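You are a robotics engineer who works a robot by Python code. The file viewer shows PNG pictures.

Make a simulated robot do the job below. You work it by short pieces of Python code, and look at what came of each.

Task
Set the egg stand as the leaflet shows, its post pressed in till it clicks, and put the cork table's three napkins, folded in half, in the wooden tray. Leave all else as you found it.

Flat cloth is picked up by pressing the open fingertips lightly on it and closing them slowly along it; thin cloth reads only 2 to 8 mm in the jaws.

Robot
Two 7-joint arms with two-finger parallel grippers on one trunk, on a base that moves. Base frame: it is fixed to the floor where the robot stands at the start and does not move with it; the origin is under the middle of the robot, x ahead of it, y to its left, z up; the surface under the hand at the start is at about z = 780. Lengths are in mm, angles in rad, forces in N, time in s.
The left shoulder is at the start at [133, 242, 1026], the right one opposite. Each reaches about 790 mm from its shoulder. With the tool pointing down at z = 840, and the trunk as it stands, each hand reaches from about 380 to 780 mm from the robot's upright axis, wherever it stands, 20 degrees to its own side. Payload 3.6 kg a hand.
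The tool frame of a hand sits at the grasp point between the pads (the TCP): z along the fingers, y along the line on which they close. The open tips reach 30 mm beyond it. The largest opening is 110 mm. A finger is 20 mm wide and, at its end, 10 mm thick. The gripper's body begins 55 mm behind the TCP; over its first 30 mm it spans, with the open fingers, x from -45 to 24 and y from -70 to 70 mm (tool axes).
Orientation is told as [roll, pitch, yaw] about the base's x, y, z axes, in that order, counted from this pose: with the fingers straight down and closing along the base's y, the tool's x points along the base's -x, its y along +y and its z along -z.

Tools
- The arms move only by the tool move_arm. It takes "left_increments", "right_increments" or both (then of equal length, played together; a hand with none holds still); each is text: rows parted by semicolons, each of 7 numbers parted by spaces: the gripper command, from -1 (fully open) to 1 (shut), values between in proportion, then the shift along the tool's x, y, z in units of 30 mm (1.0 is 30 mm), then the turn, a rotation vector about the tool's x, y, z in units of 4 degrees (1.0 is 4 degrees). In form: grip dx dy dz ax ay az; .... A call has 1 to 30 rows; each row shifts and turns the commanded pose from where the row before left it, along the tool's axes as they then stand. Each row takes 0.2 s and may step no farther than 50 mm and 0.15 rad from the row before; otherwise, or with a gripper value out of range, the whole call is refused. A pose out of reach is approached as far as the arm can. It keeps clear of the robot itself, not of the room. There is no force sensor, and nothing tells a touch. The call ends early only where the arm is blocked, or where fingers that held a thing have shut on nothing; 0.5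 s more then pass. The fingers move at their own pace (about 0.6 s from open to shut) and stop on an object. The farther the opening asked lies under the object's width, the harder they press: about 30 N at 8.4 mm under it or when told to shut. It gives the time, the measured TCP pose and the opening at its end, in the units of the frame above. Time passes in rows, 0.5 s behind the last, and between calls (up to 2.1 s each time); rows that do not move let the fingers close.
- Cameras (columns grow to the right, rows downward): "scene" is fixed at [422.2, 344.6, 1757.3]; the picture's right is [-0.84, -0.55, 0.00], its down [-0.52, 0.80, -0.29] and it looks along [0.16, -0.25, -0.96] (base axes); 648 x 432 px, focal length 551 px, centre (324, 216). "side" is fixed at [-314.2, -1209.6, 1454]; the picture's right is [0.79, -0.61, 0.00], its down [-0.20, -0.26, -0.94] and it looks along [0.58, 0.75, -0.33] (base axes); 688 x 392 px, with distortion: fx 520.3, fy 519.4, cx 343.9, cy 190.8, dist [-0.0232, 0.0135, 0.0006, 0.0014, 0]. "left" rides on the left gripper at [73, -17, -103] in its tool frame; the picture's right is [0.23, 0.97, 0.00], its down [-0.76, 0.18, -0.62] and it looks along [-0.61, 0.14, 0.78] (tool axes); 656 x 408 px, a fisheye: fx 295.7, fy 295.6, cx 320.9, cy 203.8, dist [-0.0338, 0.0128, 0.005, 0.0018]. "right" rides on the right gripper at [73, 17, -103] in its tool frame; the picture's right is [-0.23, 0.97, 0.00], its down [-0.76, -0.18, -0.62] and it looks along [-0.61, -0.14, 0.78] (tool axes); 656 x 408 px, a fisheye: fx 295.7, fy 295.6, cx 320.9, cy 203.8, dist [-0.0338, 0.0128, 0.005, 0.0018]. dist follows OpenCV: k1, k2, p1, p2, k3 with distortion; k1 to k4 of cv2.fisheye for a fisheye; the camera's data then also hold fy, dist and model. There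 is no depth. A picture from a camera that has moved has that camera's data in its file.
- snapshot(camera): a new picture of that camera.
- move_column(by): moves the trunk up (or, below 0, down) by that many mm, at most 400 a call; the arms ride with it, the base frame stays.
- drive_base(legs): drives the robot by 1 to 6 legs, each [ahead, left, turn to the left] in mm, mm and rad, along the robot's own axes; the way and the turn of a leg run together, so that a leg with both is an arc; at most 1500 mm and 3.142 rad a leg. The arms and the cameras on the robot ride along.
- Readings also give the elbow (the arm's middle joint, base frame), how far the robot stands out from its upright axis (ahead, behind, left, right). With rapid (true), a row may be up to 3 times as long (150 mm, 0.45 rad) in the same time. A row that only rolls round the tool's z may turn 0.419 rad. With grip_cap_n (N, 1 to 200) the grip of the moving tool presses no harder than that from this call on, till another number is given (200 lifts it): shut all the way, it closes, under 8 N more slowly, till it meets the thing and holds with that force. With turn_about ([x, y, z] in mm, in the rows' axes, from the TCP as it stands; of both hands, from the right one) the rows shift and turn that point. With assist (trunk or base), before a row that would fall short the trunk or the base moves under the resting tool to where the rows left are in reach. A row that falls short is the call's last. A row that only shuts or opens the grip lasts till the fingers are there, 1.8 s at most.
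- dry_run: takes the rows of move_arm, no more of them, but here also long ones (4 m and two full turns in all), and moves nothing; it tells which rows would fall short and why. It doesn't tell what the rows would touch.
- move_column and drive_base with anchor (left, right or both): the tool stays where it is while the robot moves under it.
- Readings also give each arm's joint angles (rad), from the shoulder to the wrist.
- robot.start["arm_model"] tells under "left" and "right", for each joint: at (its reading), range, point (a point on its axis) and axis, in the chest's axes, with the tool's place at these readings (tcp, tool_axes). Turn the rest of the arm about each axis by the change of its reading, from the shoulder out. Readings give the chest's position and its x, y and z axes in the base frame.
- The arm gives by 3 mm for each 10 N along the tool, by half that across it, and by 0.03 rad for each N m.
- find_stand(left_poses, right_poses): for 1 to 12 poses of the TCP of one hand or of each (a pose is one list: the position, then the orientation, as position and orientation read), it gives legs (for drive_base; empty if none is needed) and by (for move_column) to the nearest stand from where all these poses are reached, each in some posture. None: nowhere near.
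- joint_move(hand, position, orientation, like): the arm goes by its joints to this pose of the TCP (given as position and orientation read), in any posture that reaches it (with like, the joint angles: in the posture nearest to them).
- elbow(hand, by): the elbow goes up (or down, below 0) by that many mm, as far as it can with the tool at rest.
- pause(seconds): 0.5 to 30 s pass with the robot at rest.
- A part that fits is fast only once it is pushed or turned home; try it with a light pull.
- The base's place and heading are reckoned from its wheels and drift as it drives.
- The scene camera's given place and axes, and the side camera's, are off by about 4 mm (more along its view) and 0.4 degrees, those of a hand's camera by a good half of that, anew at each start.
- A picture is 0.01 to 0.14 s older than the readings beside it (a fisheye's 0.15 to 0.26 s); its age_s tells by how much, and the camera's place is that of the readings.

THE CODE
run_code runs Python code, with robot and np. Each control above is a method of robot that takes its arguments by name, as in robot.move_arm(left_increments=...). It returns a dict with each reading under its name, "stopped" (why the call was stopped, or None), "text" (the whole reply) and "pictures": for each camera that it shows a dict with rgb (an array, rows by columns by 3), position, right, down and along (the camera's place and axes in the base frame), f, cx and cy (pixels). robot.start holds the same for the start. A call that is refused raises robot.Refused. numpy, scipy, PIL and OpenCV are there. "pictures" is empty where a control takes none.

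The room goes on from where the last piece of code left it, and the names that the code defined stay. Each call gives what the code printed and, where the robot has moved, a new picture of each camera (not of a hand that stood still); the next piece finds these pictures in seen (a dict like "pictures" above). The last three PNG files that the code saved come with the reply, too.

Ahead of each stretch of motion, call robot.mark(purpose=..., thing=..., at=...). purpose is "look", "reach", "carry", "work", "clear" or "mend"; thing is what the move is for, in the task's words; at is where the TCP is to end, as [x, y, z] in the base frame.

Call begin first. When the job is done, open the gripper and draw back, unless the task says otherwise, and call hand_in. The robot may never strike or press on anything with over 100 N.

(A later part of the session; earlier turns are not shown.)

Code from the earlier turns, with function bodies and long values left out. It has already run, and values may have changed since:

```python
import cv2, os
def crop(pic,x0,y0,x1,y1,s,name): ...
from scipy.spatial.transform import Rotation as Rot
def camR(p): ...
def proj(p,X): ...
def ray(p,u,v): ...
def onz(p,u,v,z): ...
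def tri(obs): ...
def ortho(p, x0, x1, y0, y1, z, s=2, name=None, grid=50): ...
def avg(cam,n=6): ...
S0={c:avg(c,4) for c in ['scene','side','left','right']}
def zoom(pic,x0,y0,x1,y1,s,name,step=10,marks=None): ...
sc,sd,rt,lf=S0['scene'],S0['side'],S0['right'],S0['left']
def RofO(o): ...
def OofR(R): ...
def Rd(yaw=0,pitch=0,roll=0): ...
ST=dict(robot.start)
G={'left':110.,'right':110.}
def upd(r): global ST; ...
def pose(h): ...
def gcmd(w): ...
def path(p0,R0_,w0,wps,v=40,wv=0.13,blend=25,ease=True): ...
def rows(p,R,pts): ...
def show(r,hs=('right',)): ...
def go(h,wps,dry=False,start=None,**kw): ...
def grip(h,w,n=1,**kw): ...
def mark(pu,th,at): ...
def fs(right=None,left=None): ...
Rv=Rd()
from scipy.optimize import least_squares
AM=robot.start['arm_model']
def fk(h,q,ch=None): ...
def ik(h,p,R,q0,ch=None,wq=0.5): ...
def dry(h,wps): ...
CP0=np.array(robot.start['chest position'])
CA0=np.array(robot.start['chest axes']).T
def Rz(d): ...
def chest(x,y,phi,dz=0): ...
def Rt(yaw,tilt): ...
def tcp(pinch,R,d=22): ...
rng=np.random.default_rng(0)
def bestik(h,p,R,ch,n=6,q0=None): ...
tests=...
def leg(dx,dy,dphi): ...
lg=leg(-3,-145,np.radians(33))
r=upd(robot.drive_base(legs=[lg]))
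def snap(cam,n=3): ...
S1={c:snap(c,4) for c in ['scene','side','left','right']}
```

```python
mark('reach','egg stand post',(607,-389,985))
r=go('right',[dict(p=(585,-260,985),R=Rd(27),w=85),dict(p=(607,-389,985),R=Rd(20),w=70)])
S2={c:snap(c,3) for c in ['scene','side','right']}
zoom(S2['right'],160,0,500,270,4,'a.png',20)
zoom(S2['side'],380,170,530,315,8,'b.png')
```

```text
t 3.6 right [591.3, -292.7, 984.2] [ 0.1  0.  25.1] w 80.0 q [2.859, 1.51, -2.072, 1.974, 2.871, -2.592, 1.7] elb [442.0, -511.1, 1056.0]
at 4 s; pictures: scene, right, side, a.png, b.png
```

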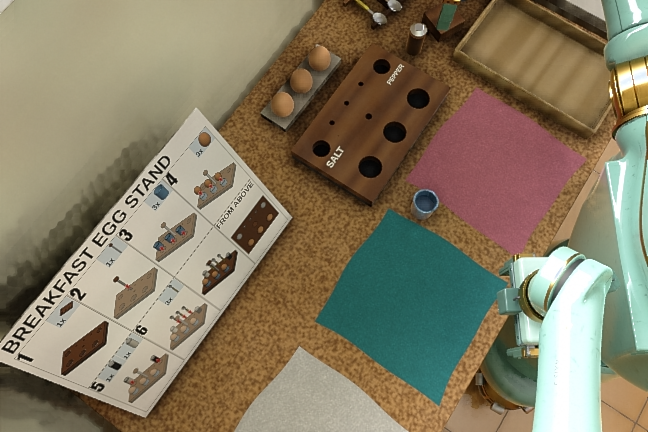

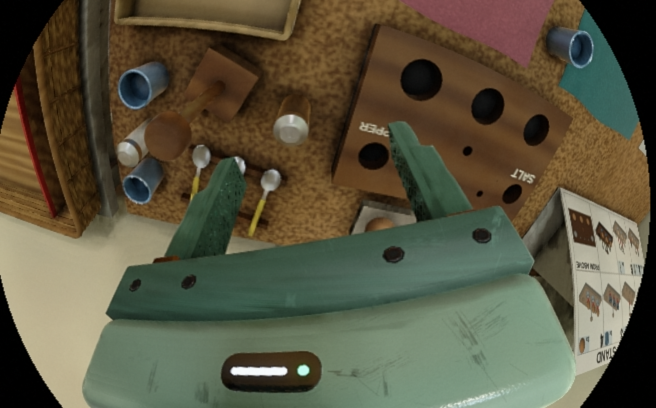

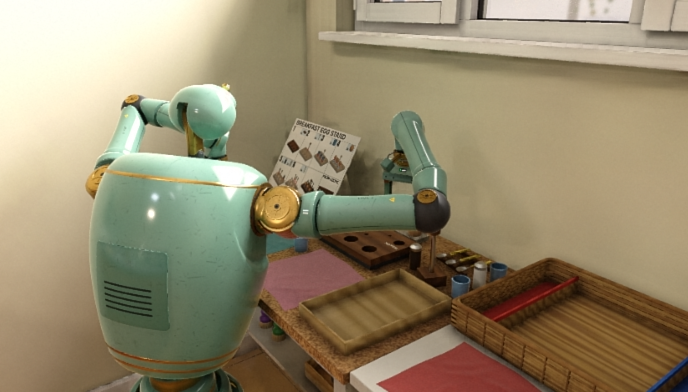

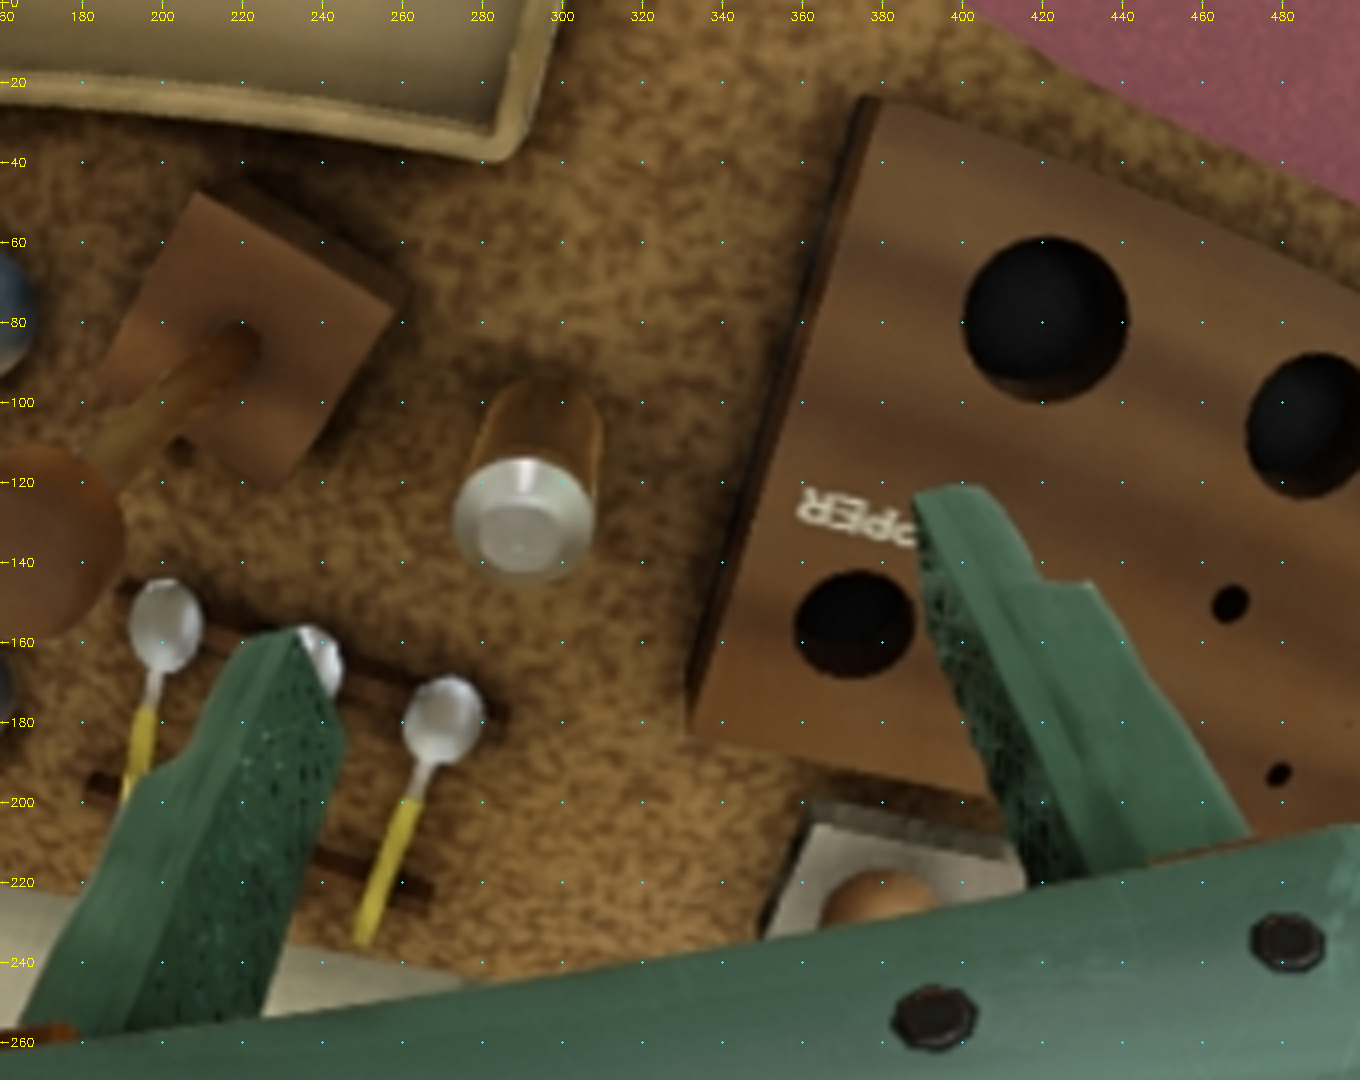

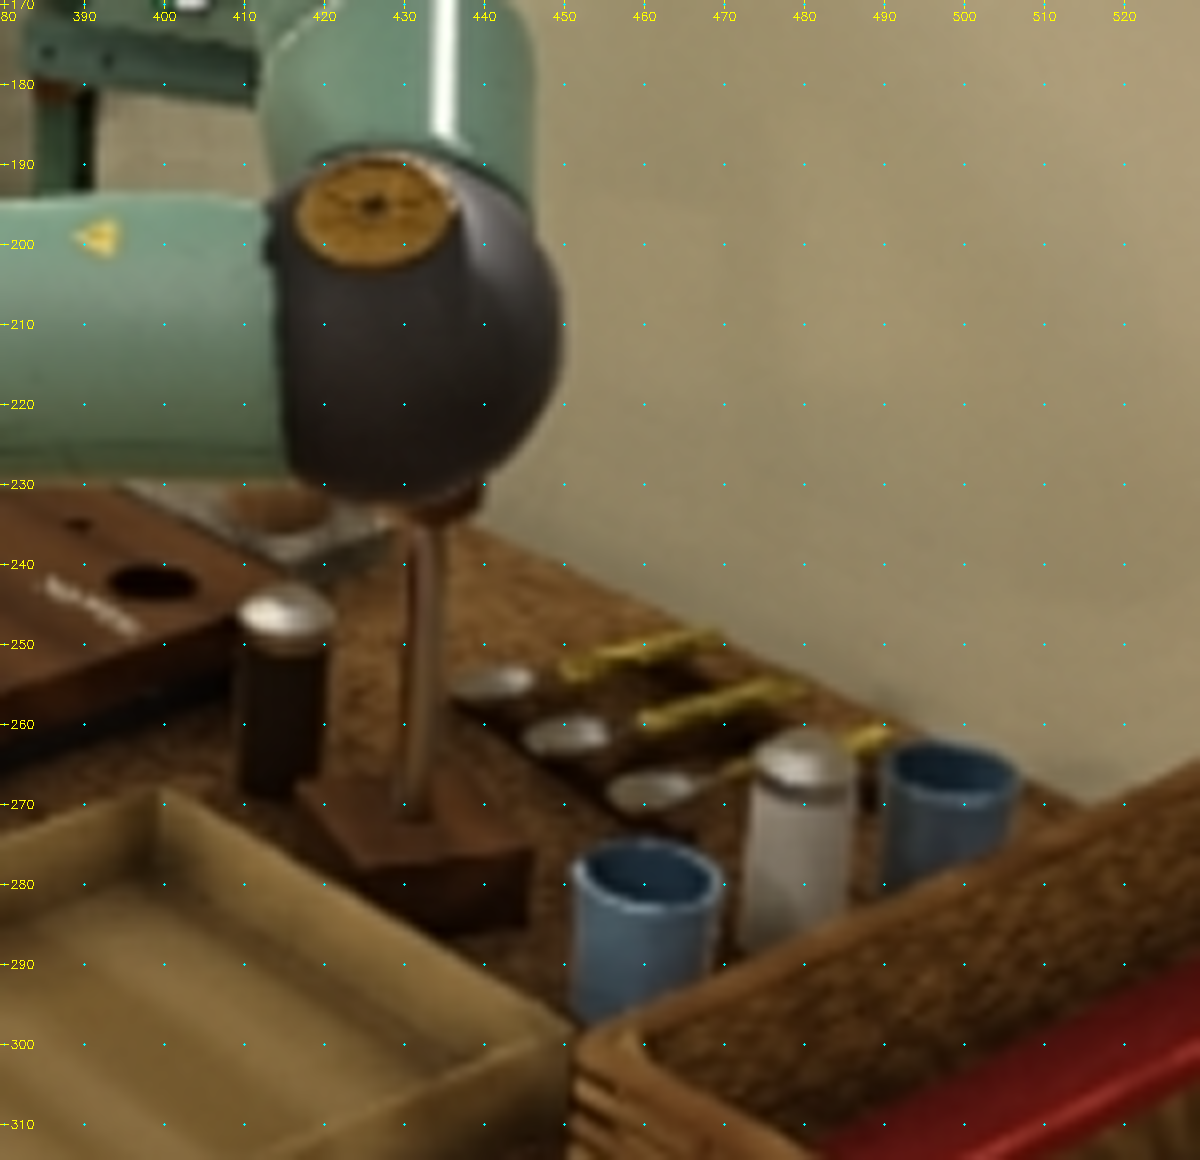

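```python
print(r['text']); print(r.keys())
G['right']=80
for R in [Rd(20),Rd(0)]:
    dry('right',[((607,-389,985),R)])
    dry('right',[((607,-389,975),R)])
def scan(h,p,R,ch=None,n=40):
    sols=[]
    for k in range(n):
        rg=np.array(AM[h]['range']); q=rng.uniform(rg[:,0],rg[:,1]); s,e=ik(h,np.array(p,float),R,q,ch,0.02)
        if e<.5:
            m=np.min(np.minimum(s-rg[:,0],rg[:,1]-s)); sols.append((m,s,fk(h,s,ch)[2][3]))
    sols.sort(key=lambda t:-t[0])
    for m,s,e in sols[:8]: print('%.2f'%m,' '.join('%.2f'%x for x in s),e)
scan('right',(607,-389,985),Rd(20)); print()
scan('right',(607,-389,930),Rd(20))
```

```text
time_s: 3.6
left_position: [241.9, 104.0, 943.3]
left_orientation: [0.003, 0.0, 0.59]
left_width: 109.9
left_joint angles: [2.443, 0.463, -1.639, 2.342, 2.55, -1.641, 2.314]
left_elbow: [122.2, 362.8, 1178.0]
right_position: [591.3, -292.7, 984.2]
right_orientation: [0.002, 0.0, 0.438]
right_width: 80.0
right_joint angles: [2.859, 1.51, -2.072, 1.974, 2.871, -2.592, 1.7]
right_elbow: [442.0, -511.1, 1056.0]
right hand out of reach, approached as far as the arm can: row 5 (row 5: joint 1, 5 at its end (1 is at the shoulder); short by 13.0 mm and 0.017 rad)
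right joints allow a turn about the tool's z of: [1.222, -4.712]
trunk travel left (down, up): [-146.0, 617.0]
robot x, y, heading: [-0.7, -143.9, 0.585]
stands out: [460.0, 310.0, 420.0, 620.0]
chest position: [93.1, -81.1, 1033.1]
chest axes: [[0.7923, 0.5211, -0.3174], [-0.5495, 0.8355, 0.0001], [0.2653, 0.1744, 0.9483]]
dict_keys(['stopped', 'text', 'time_s', 'left_position', 'left_orientation', 'left_width', 'left_joint angles', 'left_elbow', 'right_position', 'right_orientation', 'right_width', 'right_joint angles', 'right_elbow', 'right hand out of reach, approached as far as the arm can', "right joints allow a turn about the tool's z of", 'trunk travel left (down, up)', 'robot x, y, heading', 'stands out', 'chest position', 'chest axes', 'pictures'])
right (607, -389, 985) right hand would fall short: row 1 (row 1: joint 1, 5 at its end (1 is at the shoulder); short by 95.0 mm and 0.087 rad; another posture of the arm reaches the last pose; with assist the robot looks for a place from which the rows are in reach)
right (607, -389, 975) right hand would fall short: row 1 (row 1: joint 1, 5 at its end (1 is at the shoulder); short by 94.0 mm and 0.087 rad; another posture of the arm reaches the last pose; with assist the robot looks for a place from which the rows are in reach)
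right (607, -389, 985) right hand would fall short: row 1 (row 1: joint 1, 5 at its end (1 is at the shoulder); short by 94.0 mm and 0.419 rad; another posture of the arm reaches the last pose; with assist the robot looks for a place from which the rows are in reach)
right (607, -389, 975) right hand would fall short: row 1 (row 1: joint 1, 5 at its end (1 is at the shoulder); short by 94.0 mm and 0.419 rad; another posture of the arm reaches the last pose; with assist the robot looks for a place from which the rows are in reach)
0.40 2.08 -0.00 1.24 1.84 -0.99 -2.31 -0.82 [ 511.  -128.2 1093.7]
0.36 1.99 0.03 1.16 1.84 0.37 2.50 0.46 [ 519.4 -134.8 1067.8]
0.35 1.98 0.04 1.16 1.84 0.37 2.52 0.45 [ 519.8 -135.2 1066.6]
0.34 2.36 -0.06 1.49 1.84 0.50 1.88 0.99 [ 480.5 -128.7 1168.9]
0.34 2.37 -0.06 1.51 1.84 0.50 1.85 1.00 [ 478.5 -129.7 1173.2]
0.34 1.98 0.04 1.16 1.84 0.37 2.52 0.45 [ 520.  -135.4 1066. ]
0.34 1.42 1.76 -0.69 1.84 -2.37 2.52 2.52 [ 389.8 -546.  1065.7]
0.33 1.98 0.04 1.16 1.84 -0.76 -2.53 -0.69 [ 520.3 -135.6 1064.9]

0.41 1.88 0.01 1.25 1.91 -0.76 -2.39 -0.79 [ 518.9 -127.9 1031. ]
0.39 0.99 1.98 -0.65 1.91 2.47 -1.84 0.90 [ 362.8 -544.4 1125.2]
0.39 1.08 1.93 -0.69 1.91 2.47 -1.92 0.95 [ 365.5 -548.3 1109.8]
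0.39 1.08 1.93 -0.69 1.91 2.47 -1.92 0.95 [ 365.6 -548.4 1109.3]
0.39 1.95 -0.01 1.31 1.91 0.62 2.25 0.64 [ 515.2 -123.1 1052. ]
0.39 1.84 0.02 1.23 1.91 0.54 2.47 0.48 [ 520.5 -131.1 1021.1]
0.38 0.85 2.06 -0.60 1.91 2.48 -1.70 0.79 [ 358.9 -534.5 1153. ]
0.37 2.04 -0.03 1.39 1.91 0.66 2.09 0.76 [ 509.4 -119.6 1079.1]
at 4 s; pictures: scene, side
```

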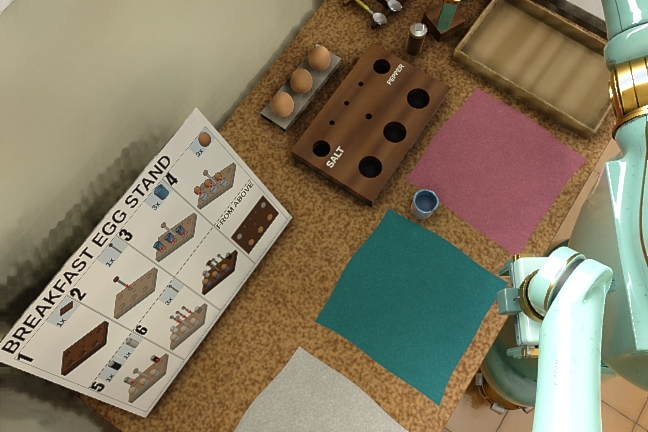

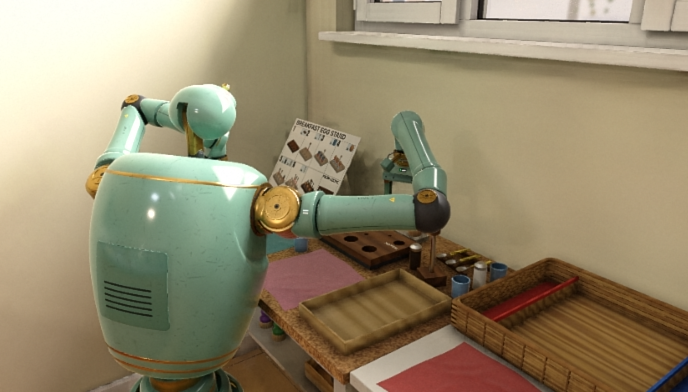

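```python
def dry(h,wps,v=True):
    p,R=pose(h); L=rows(p,R,[(np.array(a,float),b,110) for a,b in wps]); r=robot.dry_run(**{h+'_increments':';'.join(L)})
    if v: print(r['text'][:260])
    return r
for yaw in (10,30):
  for t in (10,15,20,25):
    R=Rt(yaw,t); print(yaw,t,end=' ')
    dry('right',[((595,-320,985),R),((607,-389,980),R),((607,-389,925),R),((607,-389,975),R),((621,-111,975),R),((621,-111,920),R)])
R=Rv
print('cups')
for t in (0,10,20):
    R=Rt(20,t)
    dry('right',[((600,-300,930),R),((609,-482,900),R),((609,-482,830),R),((609,-482,920),R),((738,-497,900),R),((738,-497,830),R),((738,-497,920),R),((560,-195,900),R),((560,-195,840),R),((560,-195,900),R),((442,-20,900),R),((442,-20,830),R),((500,-20,1000),R),((768,-47,930),R),((768,-47,830),R)])
```

```text
10 10 every row is in reach
10 15 every row is in reach
10 20 every row is in reach
10 25 every row is in reach
30 10 every row is in reach
30 15 every row is in reach
30 20 every row is in reach
30 25 every row is in reach
cups
every row is in reach
every row is in reach
every row is in reach
at 4 s; pictures: scene, side
```

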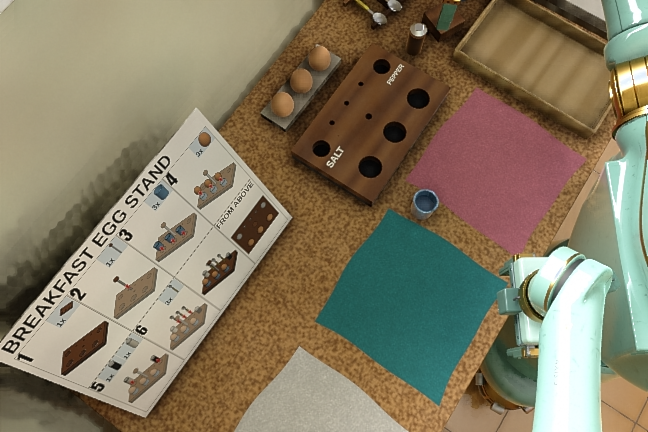

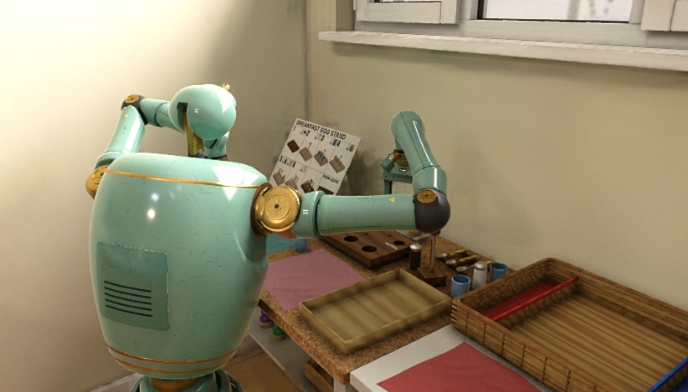

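```python
from scipy.ndimage import map_coordinates, gaussian_filter1d
def samp(p,X,ch=None):
    uv=proj(p,X); im=p['rgb'].astype(float); g=im.mean(2) if ch is None else im@np.array(ch,float)
    return map_coordinates(g,[uv[...,1],uv[...,0]],order=3,mode='nearest')
def circ(p,c,z,r,sign=1,dr=4,ch=(1,0,0),ang=(0,360),it=2,fixr=False):
    c=np.array(c[:2],float)
    for k in range(it):
        a=np.radians(np.linspace(*ang,48,endpoint=False)); rr=np.arange(max(r-dr,.3),r+dr,.1)
        X=np.stack([c[0]+np.outer(np.cos(a),rr),c[1]+np.outer(np.sin(a),rr),np.full((len(a),len(rr)),z)],-1)
        g=gaussian_filter1d(samp(p,X,ch),3,axis=1,order=1)*sign; i=g.argmax(1); w=g.max(1)
        E=c+np.stack([np.cos(a),np.sin(a)],1)*rr[i][:,None]; ok=(w>.3*np.median(w))&(i>0)&(i<len(rr)-1)
        s=least_squares(lambda x:np.linalg.norm(E[ok]-x[:2],axis=1)-(r if fixr else x[2]),[*c,r],loss='cauchy',f_scale=.3)
        c=s.x[:2]; r=r if fixr else s.x[2]; dr=max(dr*.6,1.5)
    return np.array([*c,z]),r,float(np.median(abs(s.fun)))
HOLE={'cupL':(565,-25,22),'cupM':(563,-110,22),'cupR':(561,-195,22),'post':(621.5,-111,6.5),'spL':(674,-61.5,5),'spM':(672.5,-112,5),'spR':(671,-162.5,5),'salt':(662,-5,17),'pepper':(657,-218,17)}
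np.set_printoptions(precision=2,suppress=True,linewidth=150)
for k in ['cupM','cupR','post','spM','pepper']:
    o=[]
    for p in (S1['right'],S2['right']):
        c,r_,e=circ(p,HOLE[k],812,HOLE[k][2]); o.append((p,*proj(p,c))); print(k,c,round(r_,2),round(e,2))
    print('   ',*tri(o))
a,b=S1['right'],S2['right']
for k,v in {'blockA':[(a,119,69.5),(b,257.5,77.5)],'blockB':[(a,82.5,40),(b,209,47)],'foot':[(a,90,79),(b,218,86.5)],'knob':[(b,165,137),(sd,434,227)],'h1e':[(a,133,225.5),(b,250,235)],'h1s':[(a,138.5,190.5),(b,262.5,199)],'peptop':[(a,127,127.5),(b,289.5,133.5)],'tray':[(a,135.5,32.5),(b,286,40)]}.items(): print(k,*tri(v))
RP=Rt(20,12)
mark('reach','egg stand post',(606,-388,978))
r=go('right',[dict(p=(606,-388,978),R=RP,w=66)])
S3={c:snap(c,3) for c in ['scene','side','right']}
zoom(S3['right'],160,0,500,270,4,'a.png',20)
zoom(S3['side'],380,170,530,315,8,'b.png')
```

```text
cupM [ 563.11 -110.    812.  ] 22.0 0.11
cupM [ 562.78 -113.58  812.  ] 21.68 0.11
    [ 564.58 -108.08  804.53] [0.5, 0.5]
cupR [ 561.11 -195.47  812.  ] 21.92 0.1
cupR [ 560.75 -198.24  812.  ] 21.78 0.1
    [ 562.08 -195.94  806.58] [0.5, 0.5]
post [ 621.68 -111.39  812.  ] 6.32 0.1
post [ 620.87 -114.55  812.  ] 6.15 0.07
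    [ 623.78 -110.13  806.34] [0.7, 0.7]
spM [ 672.55 -112.3   812.  ] 4.87 0.11
spM [ 671.37 -111.43  812.  ] 7.05 0.89
    [ 670.14 -113.21  814.81] [0.3, 0.3]
pepper [ 656.65 -218.02  812.  ] 17.03 0.1
pepper [ 655.66 -220.45  812.  ] 16.8 0.17
    [ 658.52 -218.82  807.89] [0.7, 0.7]
blockA [ 597.44 -354.01  800.24] [0.3, 0.3]
blockB [ 570.97 -407.51  800.86] [0.8, 0.8]
foot [ 612.61 -394.04  801.2 ] [1.1, 1.1]
knob [ 604.24 -388.87  933.31] [0.3, 0.3]
h1e [ 824.94 -346.05  792.57] [1.3, 1.3]
h1s [ 759.04 -333.58  787.58] [0.8, 0.8]
peptop [ 632.44 -311.5   845.49] [0.5, 0.5]
tray [ 553.99 -331.34  811.4 ] [0.7, 0.7]
t 5.3 right [606.3, -387.3, 977.4] [  0.1 -12.1  19.8] w 65.1 q [2.52, 1.805, -1.595, 1.984, 2.649, -2.592, 1.466] elb [383.1, -550.8, 1000.0]
at 5 s; pictures: scene, right, side, a.png, b.png
```

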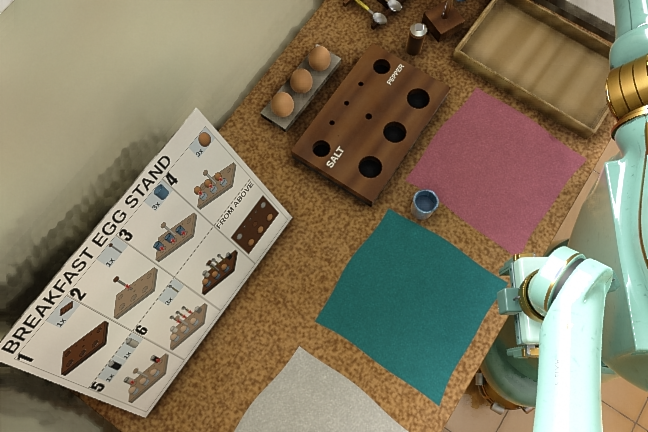

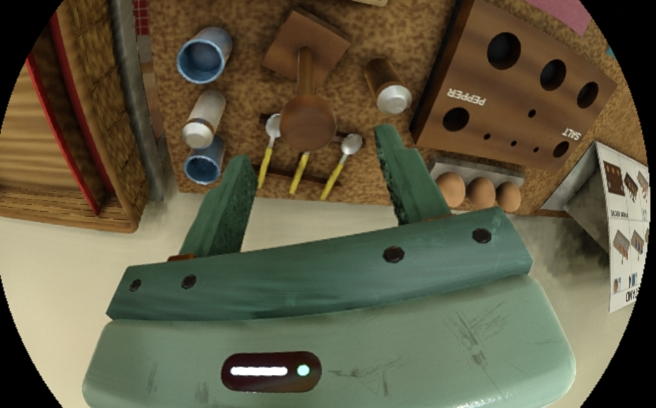

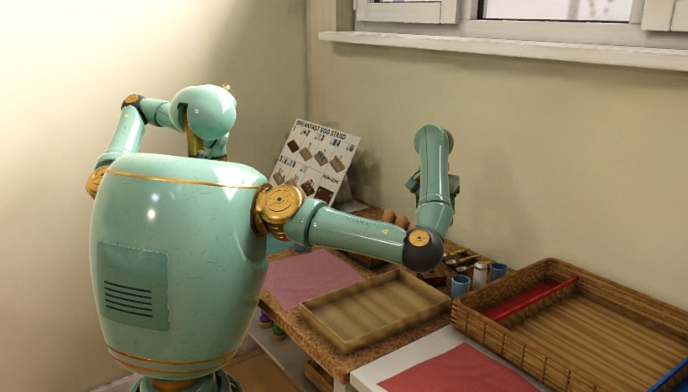

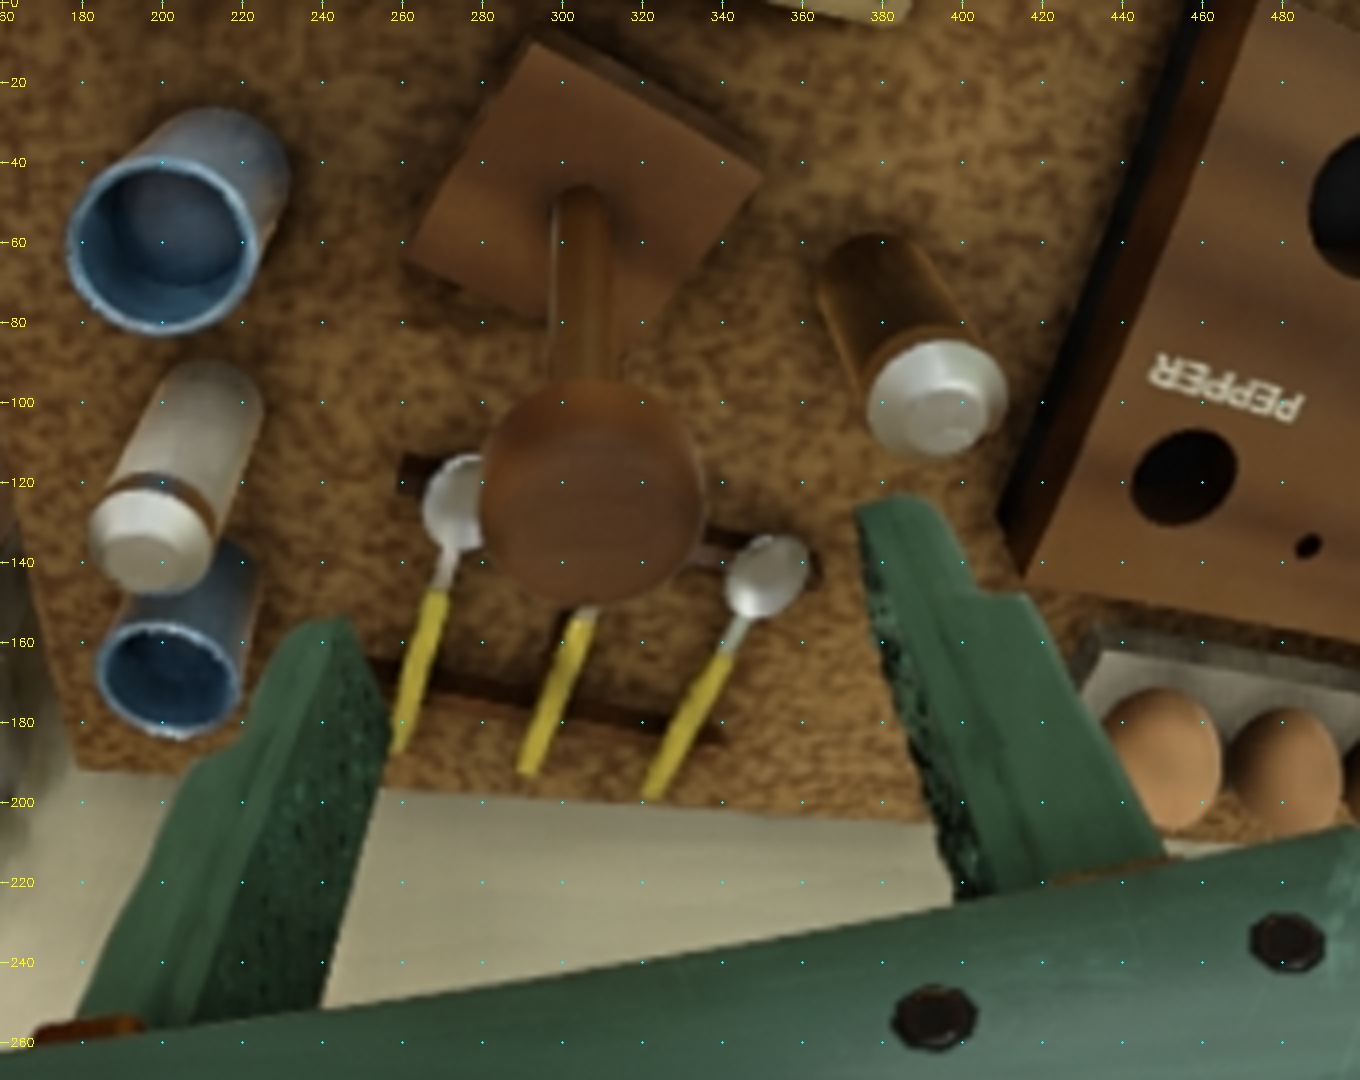

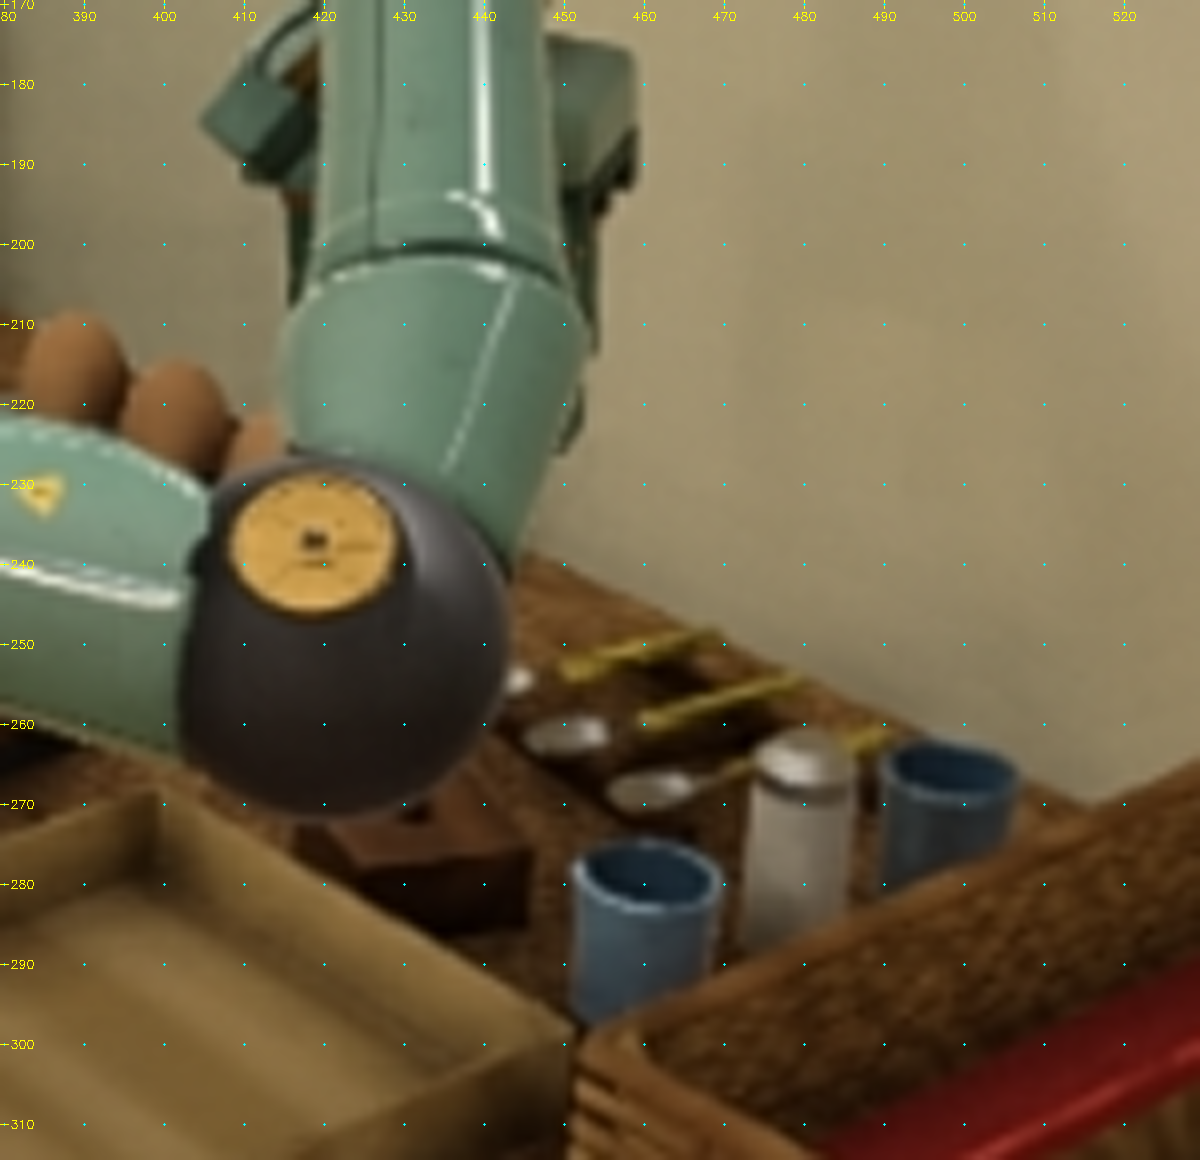

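```python
from scipy.sparse import lil_matrix
VIEWS={}   # name -> dict(pic, kind, epoch, d(6), obs{})
LM={}      # landmark -> [xyz, plane]
PL={'table':778.,'stand':811.}
HE={'right':np.zeros(6),'left':np.zeros(6)}; EP={0:np.zeros(3),1:np.zeros(3)}; EPOCH=1
def campose(v,d=None,he=None,ep=None):
    p=v['pic']; d=v['d'] if d is None else d
    C=camR(p).T; U,_,Vt=np.linalg.svd(C); C=U@Vt; o=np.array(p['position'],float)
    if v['kind'] in HE:
        he=HE[v['kind']] if he is None else he; ep=EP[v['epoch']] if ep is None else ep
        o=o+C@he[:3]; C=C@Rot.from_rotvec(he[3:]/1000).as_matrix()
        t=v['tcp'][0]; Q=Rot.from_rotvec(d[3:]/1000).as_matrix(); o=t+d[:3]+Q@(o-t); C=Q@C
        Z=Rot.from_rotvec([0,0,ep[2]/1000]).as_matrix(); c0=np.array([550,-150,0]); o=Z@(o-c0)+c0+[ep[0],ep[1],0]; C=Z@C
    else:
        o=o+d[:3]; C=Rot.from_rotvec(d[3:]/1000).as_matrix()@C
    return o,C
def withpose(p,o,C):
    q=dict(p); q['position']=o; q['right'],q['down'],q['along']=C.T; return q
def cp(n): v=VIEWS[n]; return withpose(v['pic'],*campose(v))
def addview(n,pic,kind,epoch=None,tcp=None):
    VIEWS[n]=dict(pic=pic,kind=kind,epoch=EPOCH if epoch is None else epoch,d=np.zeros(6),obs={},tcp=tcp if tcp is not None else pic.get('tcp'))
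def patch(p,c,z,half,res=1.0):
    g=np.arange(-half,half+.01,res); XX,YY=np.meshgrid(c[0]+g,c[1]+g,indexing='ij')
    uv=proj(p,np.stack([XX,YY,np.full_like(XX,z)],-1)).astype(np.float32); H_,W_=p['rgb'].shape[:2]
    if uv[...,0].min()<1 or uv[...,1].min()<1 or uv[...,0].max()>W_-2 or uv[...,1].max()>H_-2: return None
    return cv2.remap(p['rgb'],uv[...,0],uv[...,1],cv2.INTER_CUBIC).astype(np.float32)
def iscork(a):
    r,g,b=a[...,0]+1,a[...,1],a[...,2]
    return np.mean((g/r>.55)&(g/r<.83)&(b/r<.56)&(r>45))>.97
def hp(a):
    g=np.log(a[...,:2].mean(2)+5); return cv2.GaussianBlur(g,(0,0),1.0)-cv2.GaussianBlur(g,(0,0),5)
TPL={}
GRID=[(x,y) for x in range(232,850,20) for y in range(-510,600,20)]
def match_table(n,sr=8,add=True,thr=.72):
    p=cp(n); v=VIEWS[n]; z=PL['table']; m=0;nw=0
    for g in GRID:
        k='t%d_%d'%g; c=LM[k][0] if k in LM else np.array([*g,z],float)
        dv=c-p['position']; dist=np.linalg.norm(dv)
        if dv@p['along']<.3*dist or -dv[2]/dist<.5: continue
        a=patch(p,c,z,11+sr)
        if a is None or not iscork(a[sr:-sr,sr:-sr]): continue
        if k in TPL:
            if TPL[k][1]==n: continue
            cc=cv2.matchTemplate(hp(a),TPL[k][0],cv2.TM_CCOEFF_NORMED); i,j=np.unravel_index(cc.argmax(),cc.shape)
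            if cc[i,j]<thr or min(i,j)==0 or max(i,j)==2*sr: v['obs'].pop(k,None); continue
            di=.5*(cc[i-1,j]-cc[i+1,j])/(cc[i-1,j]-2*cc[i,j]+cc[i+1,j]); dj=.5*(cc[i,j-1]-cc[i,j+1])/(cc[i,j-1]-2*cc[i,j]+cc[i,j+1])
            v['obs'][k]=(proj(p,[c[0]+i-sr+di,c[1]+j-sr+dj,z]),.35); m+=1
        elif add:
            t=hp(a)[sr:-sr,sr:-sr].copy()
            if t.std()<.03: continue
            TPL[k]=(t,n); LM[k]=[c,'table']; v['obs'][k]=(proj(p,c),.35); nw+=1
    return m,nw
for k,h in HOLE.items(): LM[k]=[np.array([h[0],h[1],811.]),'stand']
def match_holes(n,names=None,dr=5,verbose=False):
    p=cp(n); v=VIEWS[n]; got=[]
    for k in (names or HOLE):
        try:
            c=LM[k][0].copy(); a=patch(p,c,PL['stand'],HOLE[k][2]+2)
            if a is None: continue
            if HOLE[k][2]<8:
                a=patch(p,c,PL['stand'],8,.5); 
                if a is None: continue
                g=cv2.GaussianBlur(a[...,0],(0,0),5); i,j=np.unravel_index(g.argmin(),g.shape); c[:2]+=[i*.5-8,j*.5-8]
            c,r_,e=circ(p,c,PL['stand'],HOLE[k][2],dr=min(dr,HOLE[k][2]*.7))
            if verbose: print(k,c,r_,e)
            a=patch(p,c,PL['stand'],HOLE[k][2]*.5)
            if e<.3 and abs(r_-HOLE[k][2])<.9 and a.mean()<45: v['obs'][k]=(proj(p,c),.15); got.append(k)
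        except Exception as ex: pass
    return got
def BA(free=None,verbose=True):
    names=list(VIEWS); cnt={}
    for n in names:
        for k in VIEWS[n]['obs']: cnt[k]=cnt.get(k,0)+1
    lms=[k for k in LM if cnt.get(k,0)>=2]; li={k:i for i,k in enumerate(lms)}
    eps=list(EP); nv=len(names); oH=6*nv; oE=oH+12; oP=oE+3*len(eps); oL=oP+2
    x0=np.concatenate([VIEWS[n]['d'] for n in names]+[HE['right'],HE['left']]+[EP[e] for e in eps]+[[PL['table'],PL['stand']]]+[LM[k][0] for k in lms])
    pl=np.array([{'table':0,'stand':1}.get(LM[k][1],-1) for k in lms])
    O=[]
    for n in names:
        ks=[k for k in VIEWS[n]['obs'] if k in li]; O.append((np.array([li[k] for k in ks],int),np.array([VIEWS[n]['obs'][k][0] for k in ks]).reshape(-1,2),np.array([VIEWS[n]['obs'][k][1] for k in ks])))
    sig=np.concatenate([[1.5,1.5,1.5,4,4,4] if VIEWS[n]['kind'] in HE else [4,4,6,6,6,6] for n in names]+[[2,2,2,4,4,4]]*2+[[.01]*3 if e==1 else [15,15,30] for e in eps])
    def f(x):
        X=x[oL:].reshape(-1,3); out=[]
        for i,n in enumerate(names):
            v=VIEWS[n]; he=x[oH:oH+6] if v['kind']=='right' else x[oH+6:oH+12]; e=eps.index(v['epoch'])
            idx,uv,s=O[i]
            if len(idx):
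                r=((proj(withpose(v['pic'],*campose(v,x[6*i:6*i+6],he,x[oE+3*e:oE+3*e+3])),X[idx])-uv)/s[:,None]); nr=np.linalg.norm(r,axis=1,keepdims=True)+1e-9
                out.append((r*np.sqrt(4*np.log1p(nr**2/4))/nr).ravel())
        out.append(x[:oP]/sig); out.append(np.where(pl>=0,(X[:,2]-x[oP+np.maximum(pl,0)])/.05,0)); return np.concatenate(out)
    m=len(f(x0)); Sp=lil_matrix((m,len(x0)),dtype=int); r0=0
    for i,n in enumerate(names):
        idx=O[i][0]; Sp[r0:r0+2*len(idx),6*i:6*i+6]=1; Sp[r0:r0+2*len(idx),oH:oP]=1
        for j,l in enumerate(idx): Sp[r0+2*j:r0+2*j+2,oL+3*l:oL+3*l+3]=1
        r0+=2*len(idx)
    for j in range(oP): Sp[r0+j,j]=1
    r0+=oP
    for l in range(len(lms)): Sp[r0+l,oL+3*l+2]=1; Sp[r0+l,oP:oP+2]=1
    from scipy.optimize._numdiff import approx_derivative, group_columns
    from scipy.sparse.linalg import spsolve
    from scipy.sparse import identity
    Sp=Sp.tocsr(); gr=group_columns(Sp); x=x0.copy(); lam=1e-4; c0=f(x)@f(x)
    for it in range(15):
        r=f(x); J=approx_derivative(f,x,method='2-point',abs_step=1e-3,sparsity=(Sp,gr),f0=r).tocsc()
        for _ in range(6):
            dx=spsolve((J.T@J+lam*identity(len(x))).tocsc(),-J.T@r); c1=f(x+dx)@f(x+dx)
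            if c1<c0: break
            lam=lam*30+.01
        if c1>=c0: break
        x=x+dx; dn=c0-c1; c0=c1; lam/=10
        if dn<.05: break
    for i,n in enumerate(names): VIEWS[n]['d']=x[6*i:6*i+6]
    HE['right']=x[oH:oH+6];HE['left']=x[oH+6:oH+12]
    for i,e in enumerate(eps): EP[e]=x[oE+3*i:oE+3*i+3]
    PL['table'],PL['stand']=x[oP:oP+2]
    for k in lms: LM[k][0]=x[oL+3*li[k]:oL+3*li[k]+3]
    for k in LM:
        if k not in li and LM[k][1]=='table':
            for n in names:
                if k in VIEWS[n]['obs']: LM[k][0]=onz(cp(n),*VIEWS[n]['obs'][k][0],PL['table'])
    if verbose:
        for i,n in enumerate(names):
            idx,uv,s=O[i]; e=np.linalg.norm(proj(cp(n),x[oL:].reshape(-1,3)[idx])-uv,axis=1) if len(idx) else [0]
            print(n,len(idx),'med px %.2f'%np.median(e),VIEWS[n]['d'])
        print(HE,EP,PL)
def stp(h,S=robot.start): return (np.array(S[h+'_position'],float),RofO(S[h+'_orientation']))
addview('scene',S1['scene'],'scene'); addview('side',S1['side'],'side')
addview('r0',S0['right'],'right',0,stp('right')); addview('l0',S0['left'],'left',0,stp('left'))
addview('r1',S1['right'],'right'); addview('l1',S1['left'],'left'); addview('r2',S2['right'],'right'); addview('r3',S3['right'],'right')
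VIEWS['scene']['pic']=S2['scene']
for n in ['r2','r1','r3','r0','scene','l0','l1']: print(n,match_table(n),match_holes(n,dr=7))
for k,uv in {'cupL':(333.8,229),'cupM':(350.5,238.3),'cupR':(368.8,248.3),'post':(365.8,233.7),'spL':(368.3,224.3),'spM':(378.5,229.7),'spR':(389.3,235.1),'pepper':(398.3,242.4)}.items(): VIEWS['side']['obs'][k]=(np.array(uv),.3)
BA()
for k in HOLE: print(k,LM[k][0])
```

```text
r2 (0, 184) ['cupL', 'cupM', 'cupR', 'post', 'spL', 'salt', 'pepper']
r1 (43, 62) ['cupM', 'cupR', 'post', 'spL', 'spM', 'spR', 'salt', 'pepper']
r3 (36, 45) ['cupL', 'cupM', 'cupR', 'post', 'spL', 'spM', 'spR', 'salt', 'pepper']
r0 (40, 20) ['cupL', 'cupM', 'post', 'spL', 'salt']
scene (98, 207) ['cupL', 'cupM', 'cupR', 'post', 'spL', 'spM', 'spR', 'salt', 'pepper']
l0 (26, 14) []
l1 (20, 5) ['cupL', 'cupM', 'post', 'spL', 'spM']
scene 135 med px 0.05 [-1.08  1.3  -1.14 -0.64 -1.72 -3.13]
side 8 med px 0.11 [-0.48 -0.89  0.89 -1.26 -0.78 -1.  ]
r0 54 med px 0.04 [ 0.37  0.43 -0.56 -1.72  4.86  0.25]
l0 26 med px 0.04 [-0.36 -0.43 -0.64 -0.82  0.16 -1.71]
r1 84 med px 0.05 [-0.69 -0.68 -0.26 -4.59  3.04 -3.15]
l1 25 med px 0.05 [ 0.48  0.12 -0.44 -0.21 -0.4  -4.99]
r2 106 med px 0.04 [-0.21  0.56  0.51  2.1   0.79 -0.75]
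r3 48 med px 0.07 [ 0.76  0.07  1.46  4.32 -0.22 10.15]
{'right': array([ 1.35,  1.52, -0.98,  8.19,  5.92, -2.76]), 'left': array([-1.08, -1.25,  1.46,  0.82, -5.66,  4.48])} {0: array([ 1.34, -0.08, -1.15]), 1: array([0., 0., 0.])} {'table': np.float64(777.1633014821261), 'stand': np.float64(813.3400781377119)}
cupL [561.28 -24.56 813.34]
cupM [ 559.53 -109.74  813.34]
cupR [ 557.88 -194.95  813.34]
post [ 617.67 -111.    813.34]
spL [668.85 -61.81 813.34]
spM [ 667.82 -112.04  813.34]
spR [ 666.77 -162.25  813.34]
salt [656.93  -6.4  813.34]
pepper [ 652.73 -217.02  813.34]
at 5 s; pictures: none, as the robot has not moved
```

```python
for n in ['r2','r1','r3','r0','scene','l0','l1']: print(n,match_table(n,sr=5,thr=.6),match_holes(n,dr=3))
BA()
for k in HOLE: print(k,LM[k][0])
def ring(c,z,r,n=60): a=np.linspace(0,2*np.pi,n,endpoint=False); return np.stack([c[0]+r*np.cos(a),c[1]+r*np.sin(a),np.full(n,z)],1)
r1,r2,r3,SD,SC=cp('r1'),cp('r2'),cp('r3'),cp('side'),cp('scene')
for k,v in {'blockA':[(r1,119,69.5),(r2,257.5,77.5),(r3,350,43.5)],'blockB':[(r1,82.5,40),(r2,209,47),(r3,292.5,10)],'foot':[(r1,90,79),(r2,218,86.5),(r3,305,52.5),(SC,444,15.5),(SD,431,271.3)],'knob':[(r2,165,137),(SD,434,227),(r3,307.5,128.5)],
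 'h1e':[(r1,133,225.5),(r2,250,235),(r3,322,198.5)],'h1s':[(r1,138.5,190.5),(r2,262.5,199),(r3,340.5,162.5)],'peptop':[(r1,127,127.5),(r2,289.5,133.5),(r3,395,104)],'tray':[(r1,135.5,32.5),(r2,286,40)],
 'cup2':[(r1,27.7,76.5),(r3,200,61),(SD,460.3,279)],'cup3':[(r1,37,169),(r3,201.7,169.3),(SD,498.3,266.3)],'salttop':[(r3,196,140.5),(SD,480,263)]}.items(): print(k,*tri(v))
zoom(r3,260,20,350,160,10,'a.png',10)
zoom(r2,110,50,260,180,9,'b.png',10)
```

```text
r2 (12, 8) ['cupL', 'cupM', 'cupR', 'post', 'spL', 'salt', 'pepper']
r1 (81, 4) ['cupM', 'cupR', 'post', 'spL', 'spM', 'spR', 'salt', 'pepper']
r3 (49, 8) ['cupL', 'cupM', 'cupR', 'post', 'spL', 'spM', 'spR', 'salt', 'pepper']
r0 (54, 3) ['cupL', 'cupM', 'post', 'spL', 'salt']
scene (153, 9) ['cupL', 'cupM', 'cupR', 'post', 'spL', 'spM', 'spR', 'salt', 'pepper']
l0 (47, 1) []
l1 (22, 0) ['cupL', 'cupM', 'post', 'spL', 'spM', 'spR']
scene 204 med px 0.04 [-1.8   1.37 -1.67 -0.89 -2.63 -3.07]
side 8 med px 0.11 [-0.49 -0.93  0.96 -1.27 -0.83 -1.04]
r0 69 med px 0.06 [ 0.37  0.48 -0.34 -2.31  5.11  0.06]
l0 53 med px 0.04 [-0.35 -0.48 -0.67 -0.88 -0.1  -1.54]
r1 127 med px 0.04 [-0.67 -0.64 -0.33 -4.67  3.05 -3.18]
l1 29 med px 0.05 [ 0.56  0.21 -0.43 -0.57 -0.21 -5.32]
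r2 155 med px 0.04 [-0.18  0.54  0.52  2.18  0.92 -0.68]
r3 66 med px 0.06 [ 0.8   0.02  1.37  4.73 -0.38 10.36]
{'right': array([ 1.32,  1.67, -1.02,  8.2 ,  5.74, -2.84]), 'left': array([-1.14, -1.12,  1.62,  0.92, -5.98,  4.46])} {0: array([ 1.28,  0.05, -1.35]), 1: array([0., 0., 0.])} {'table': np.float64(777.2035013609686), 'stand': np.float64(813.4142404249001)}
cupL [561.37 -24.56 813.41]
cupM [ 559.61 -109.75  813.41]
cupR [ 557.97 -194.97  813.41]
post [ 617.79 -111.02  813.42]
spL [668.96 -61.86 813.41]
spM [ 667.92 -112.07  813.42]
spR [ 666.92 -162.21  813.41]
salt [657.08  -6.41 813.42]
pepper [ 652.86 -217.06  813.41]
blockA [ 593.46 -350.17  806.62] [0.3, 0.1, 0.2]
blockB [ 567.82 -403.85  806.11] [0.4, 0.4, 0.3]
foot [ 607.89 -389.33  807.45] [1.0, 0.2, 0.5, 0.7, 0.9]
knob [ 606.48 -388.82  931.76] [1.7, 1.6, 0.3]
h1e [ 819.13 -342.58  794.5 ] [0.8, 1.0, 0.6]
h1s [ 751.34 -329.32  793.07] [0.1, 0.1, 0.0]
peptop [ 628.88 -308.79  849.04] [0.2, 0.3, 0.2]
tray [ 550.84 -328.25  817.39] [0.2, 0.2]
cup2 [ 612.5  -481.68  822.85] [0.1, 0.1, 0.0]
cup3 [ 746.32 -495.67  821.93] [0.4, 0.4, 0.7]
salttop [ 682.45 -485.28  847.67] [1.4, 1.4]
at 5 s; pictures: a.png, b.png
```

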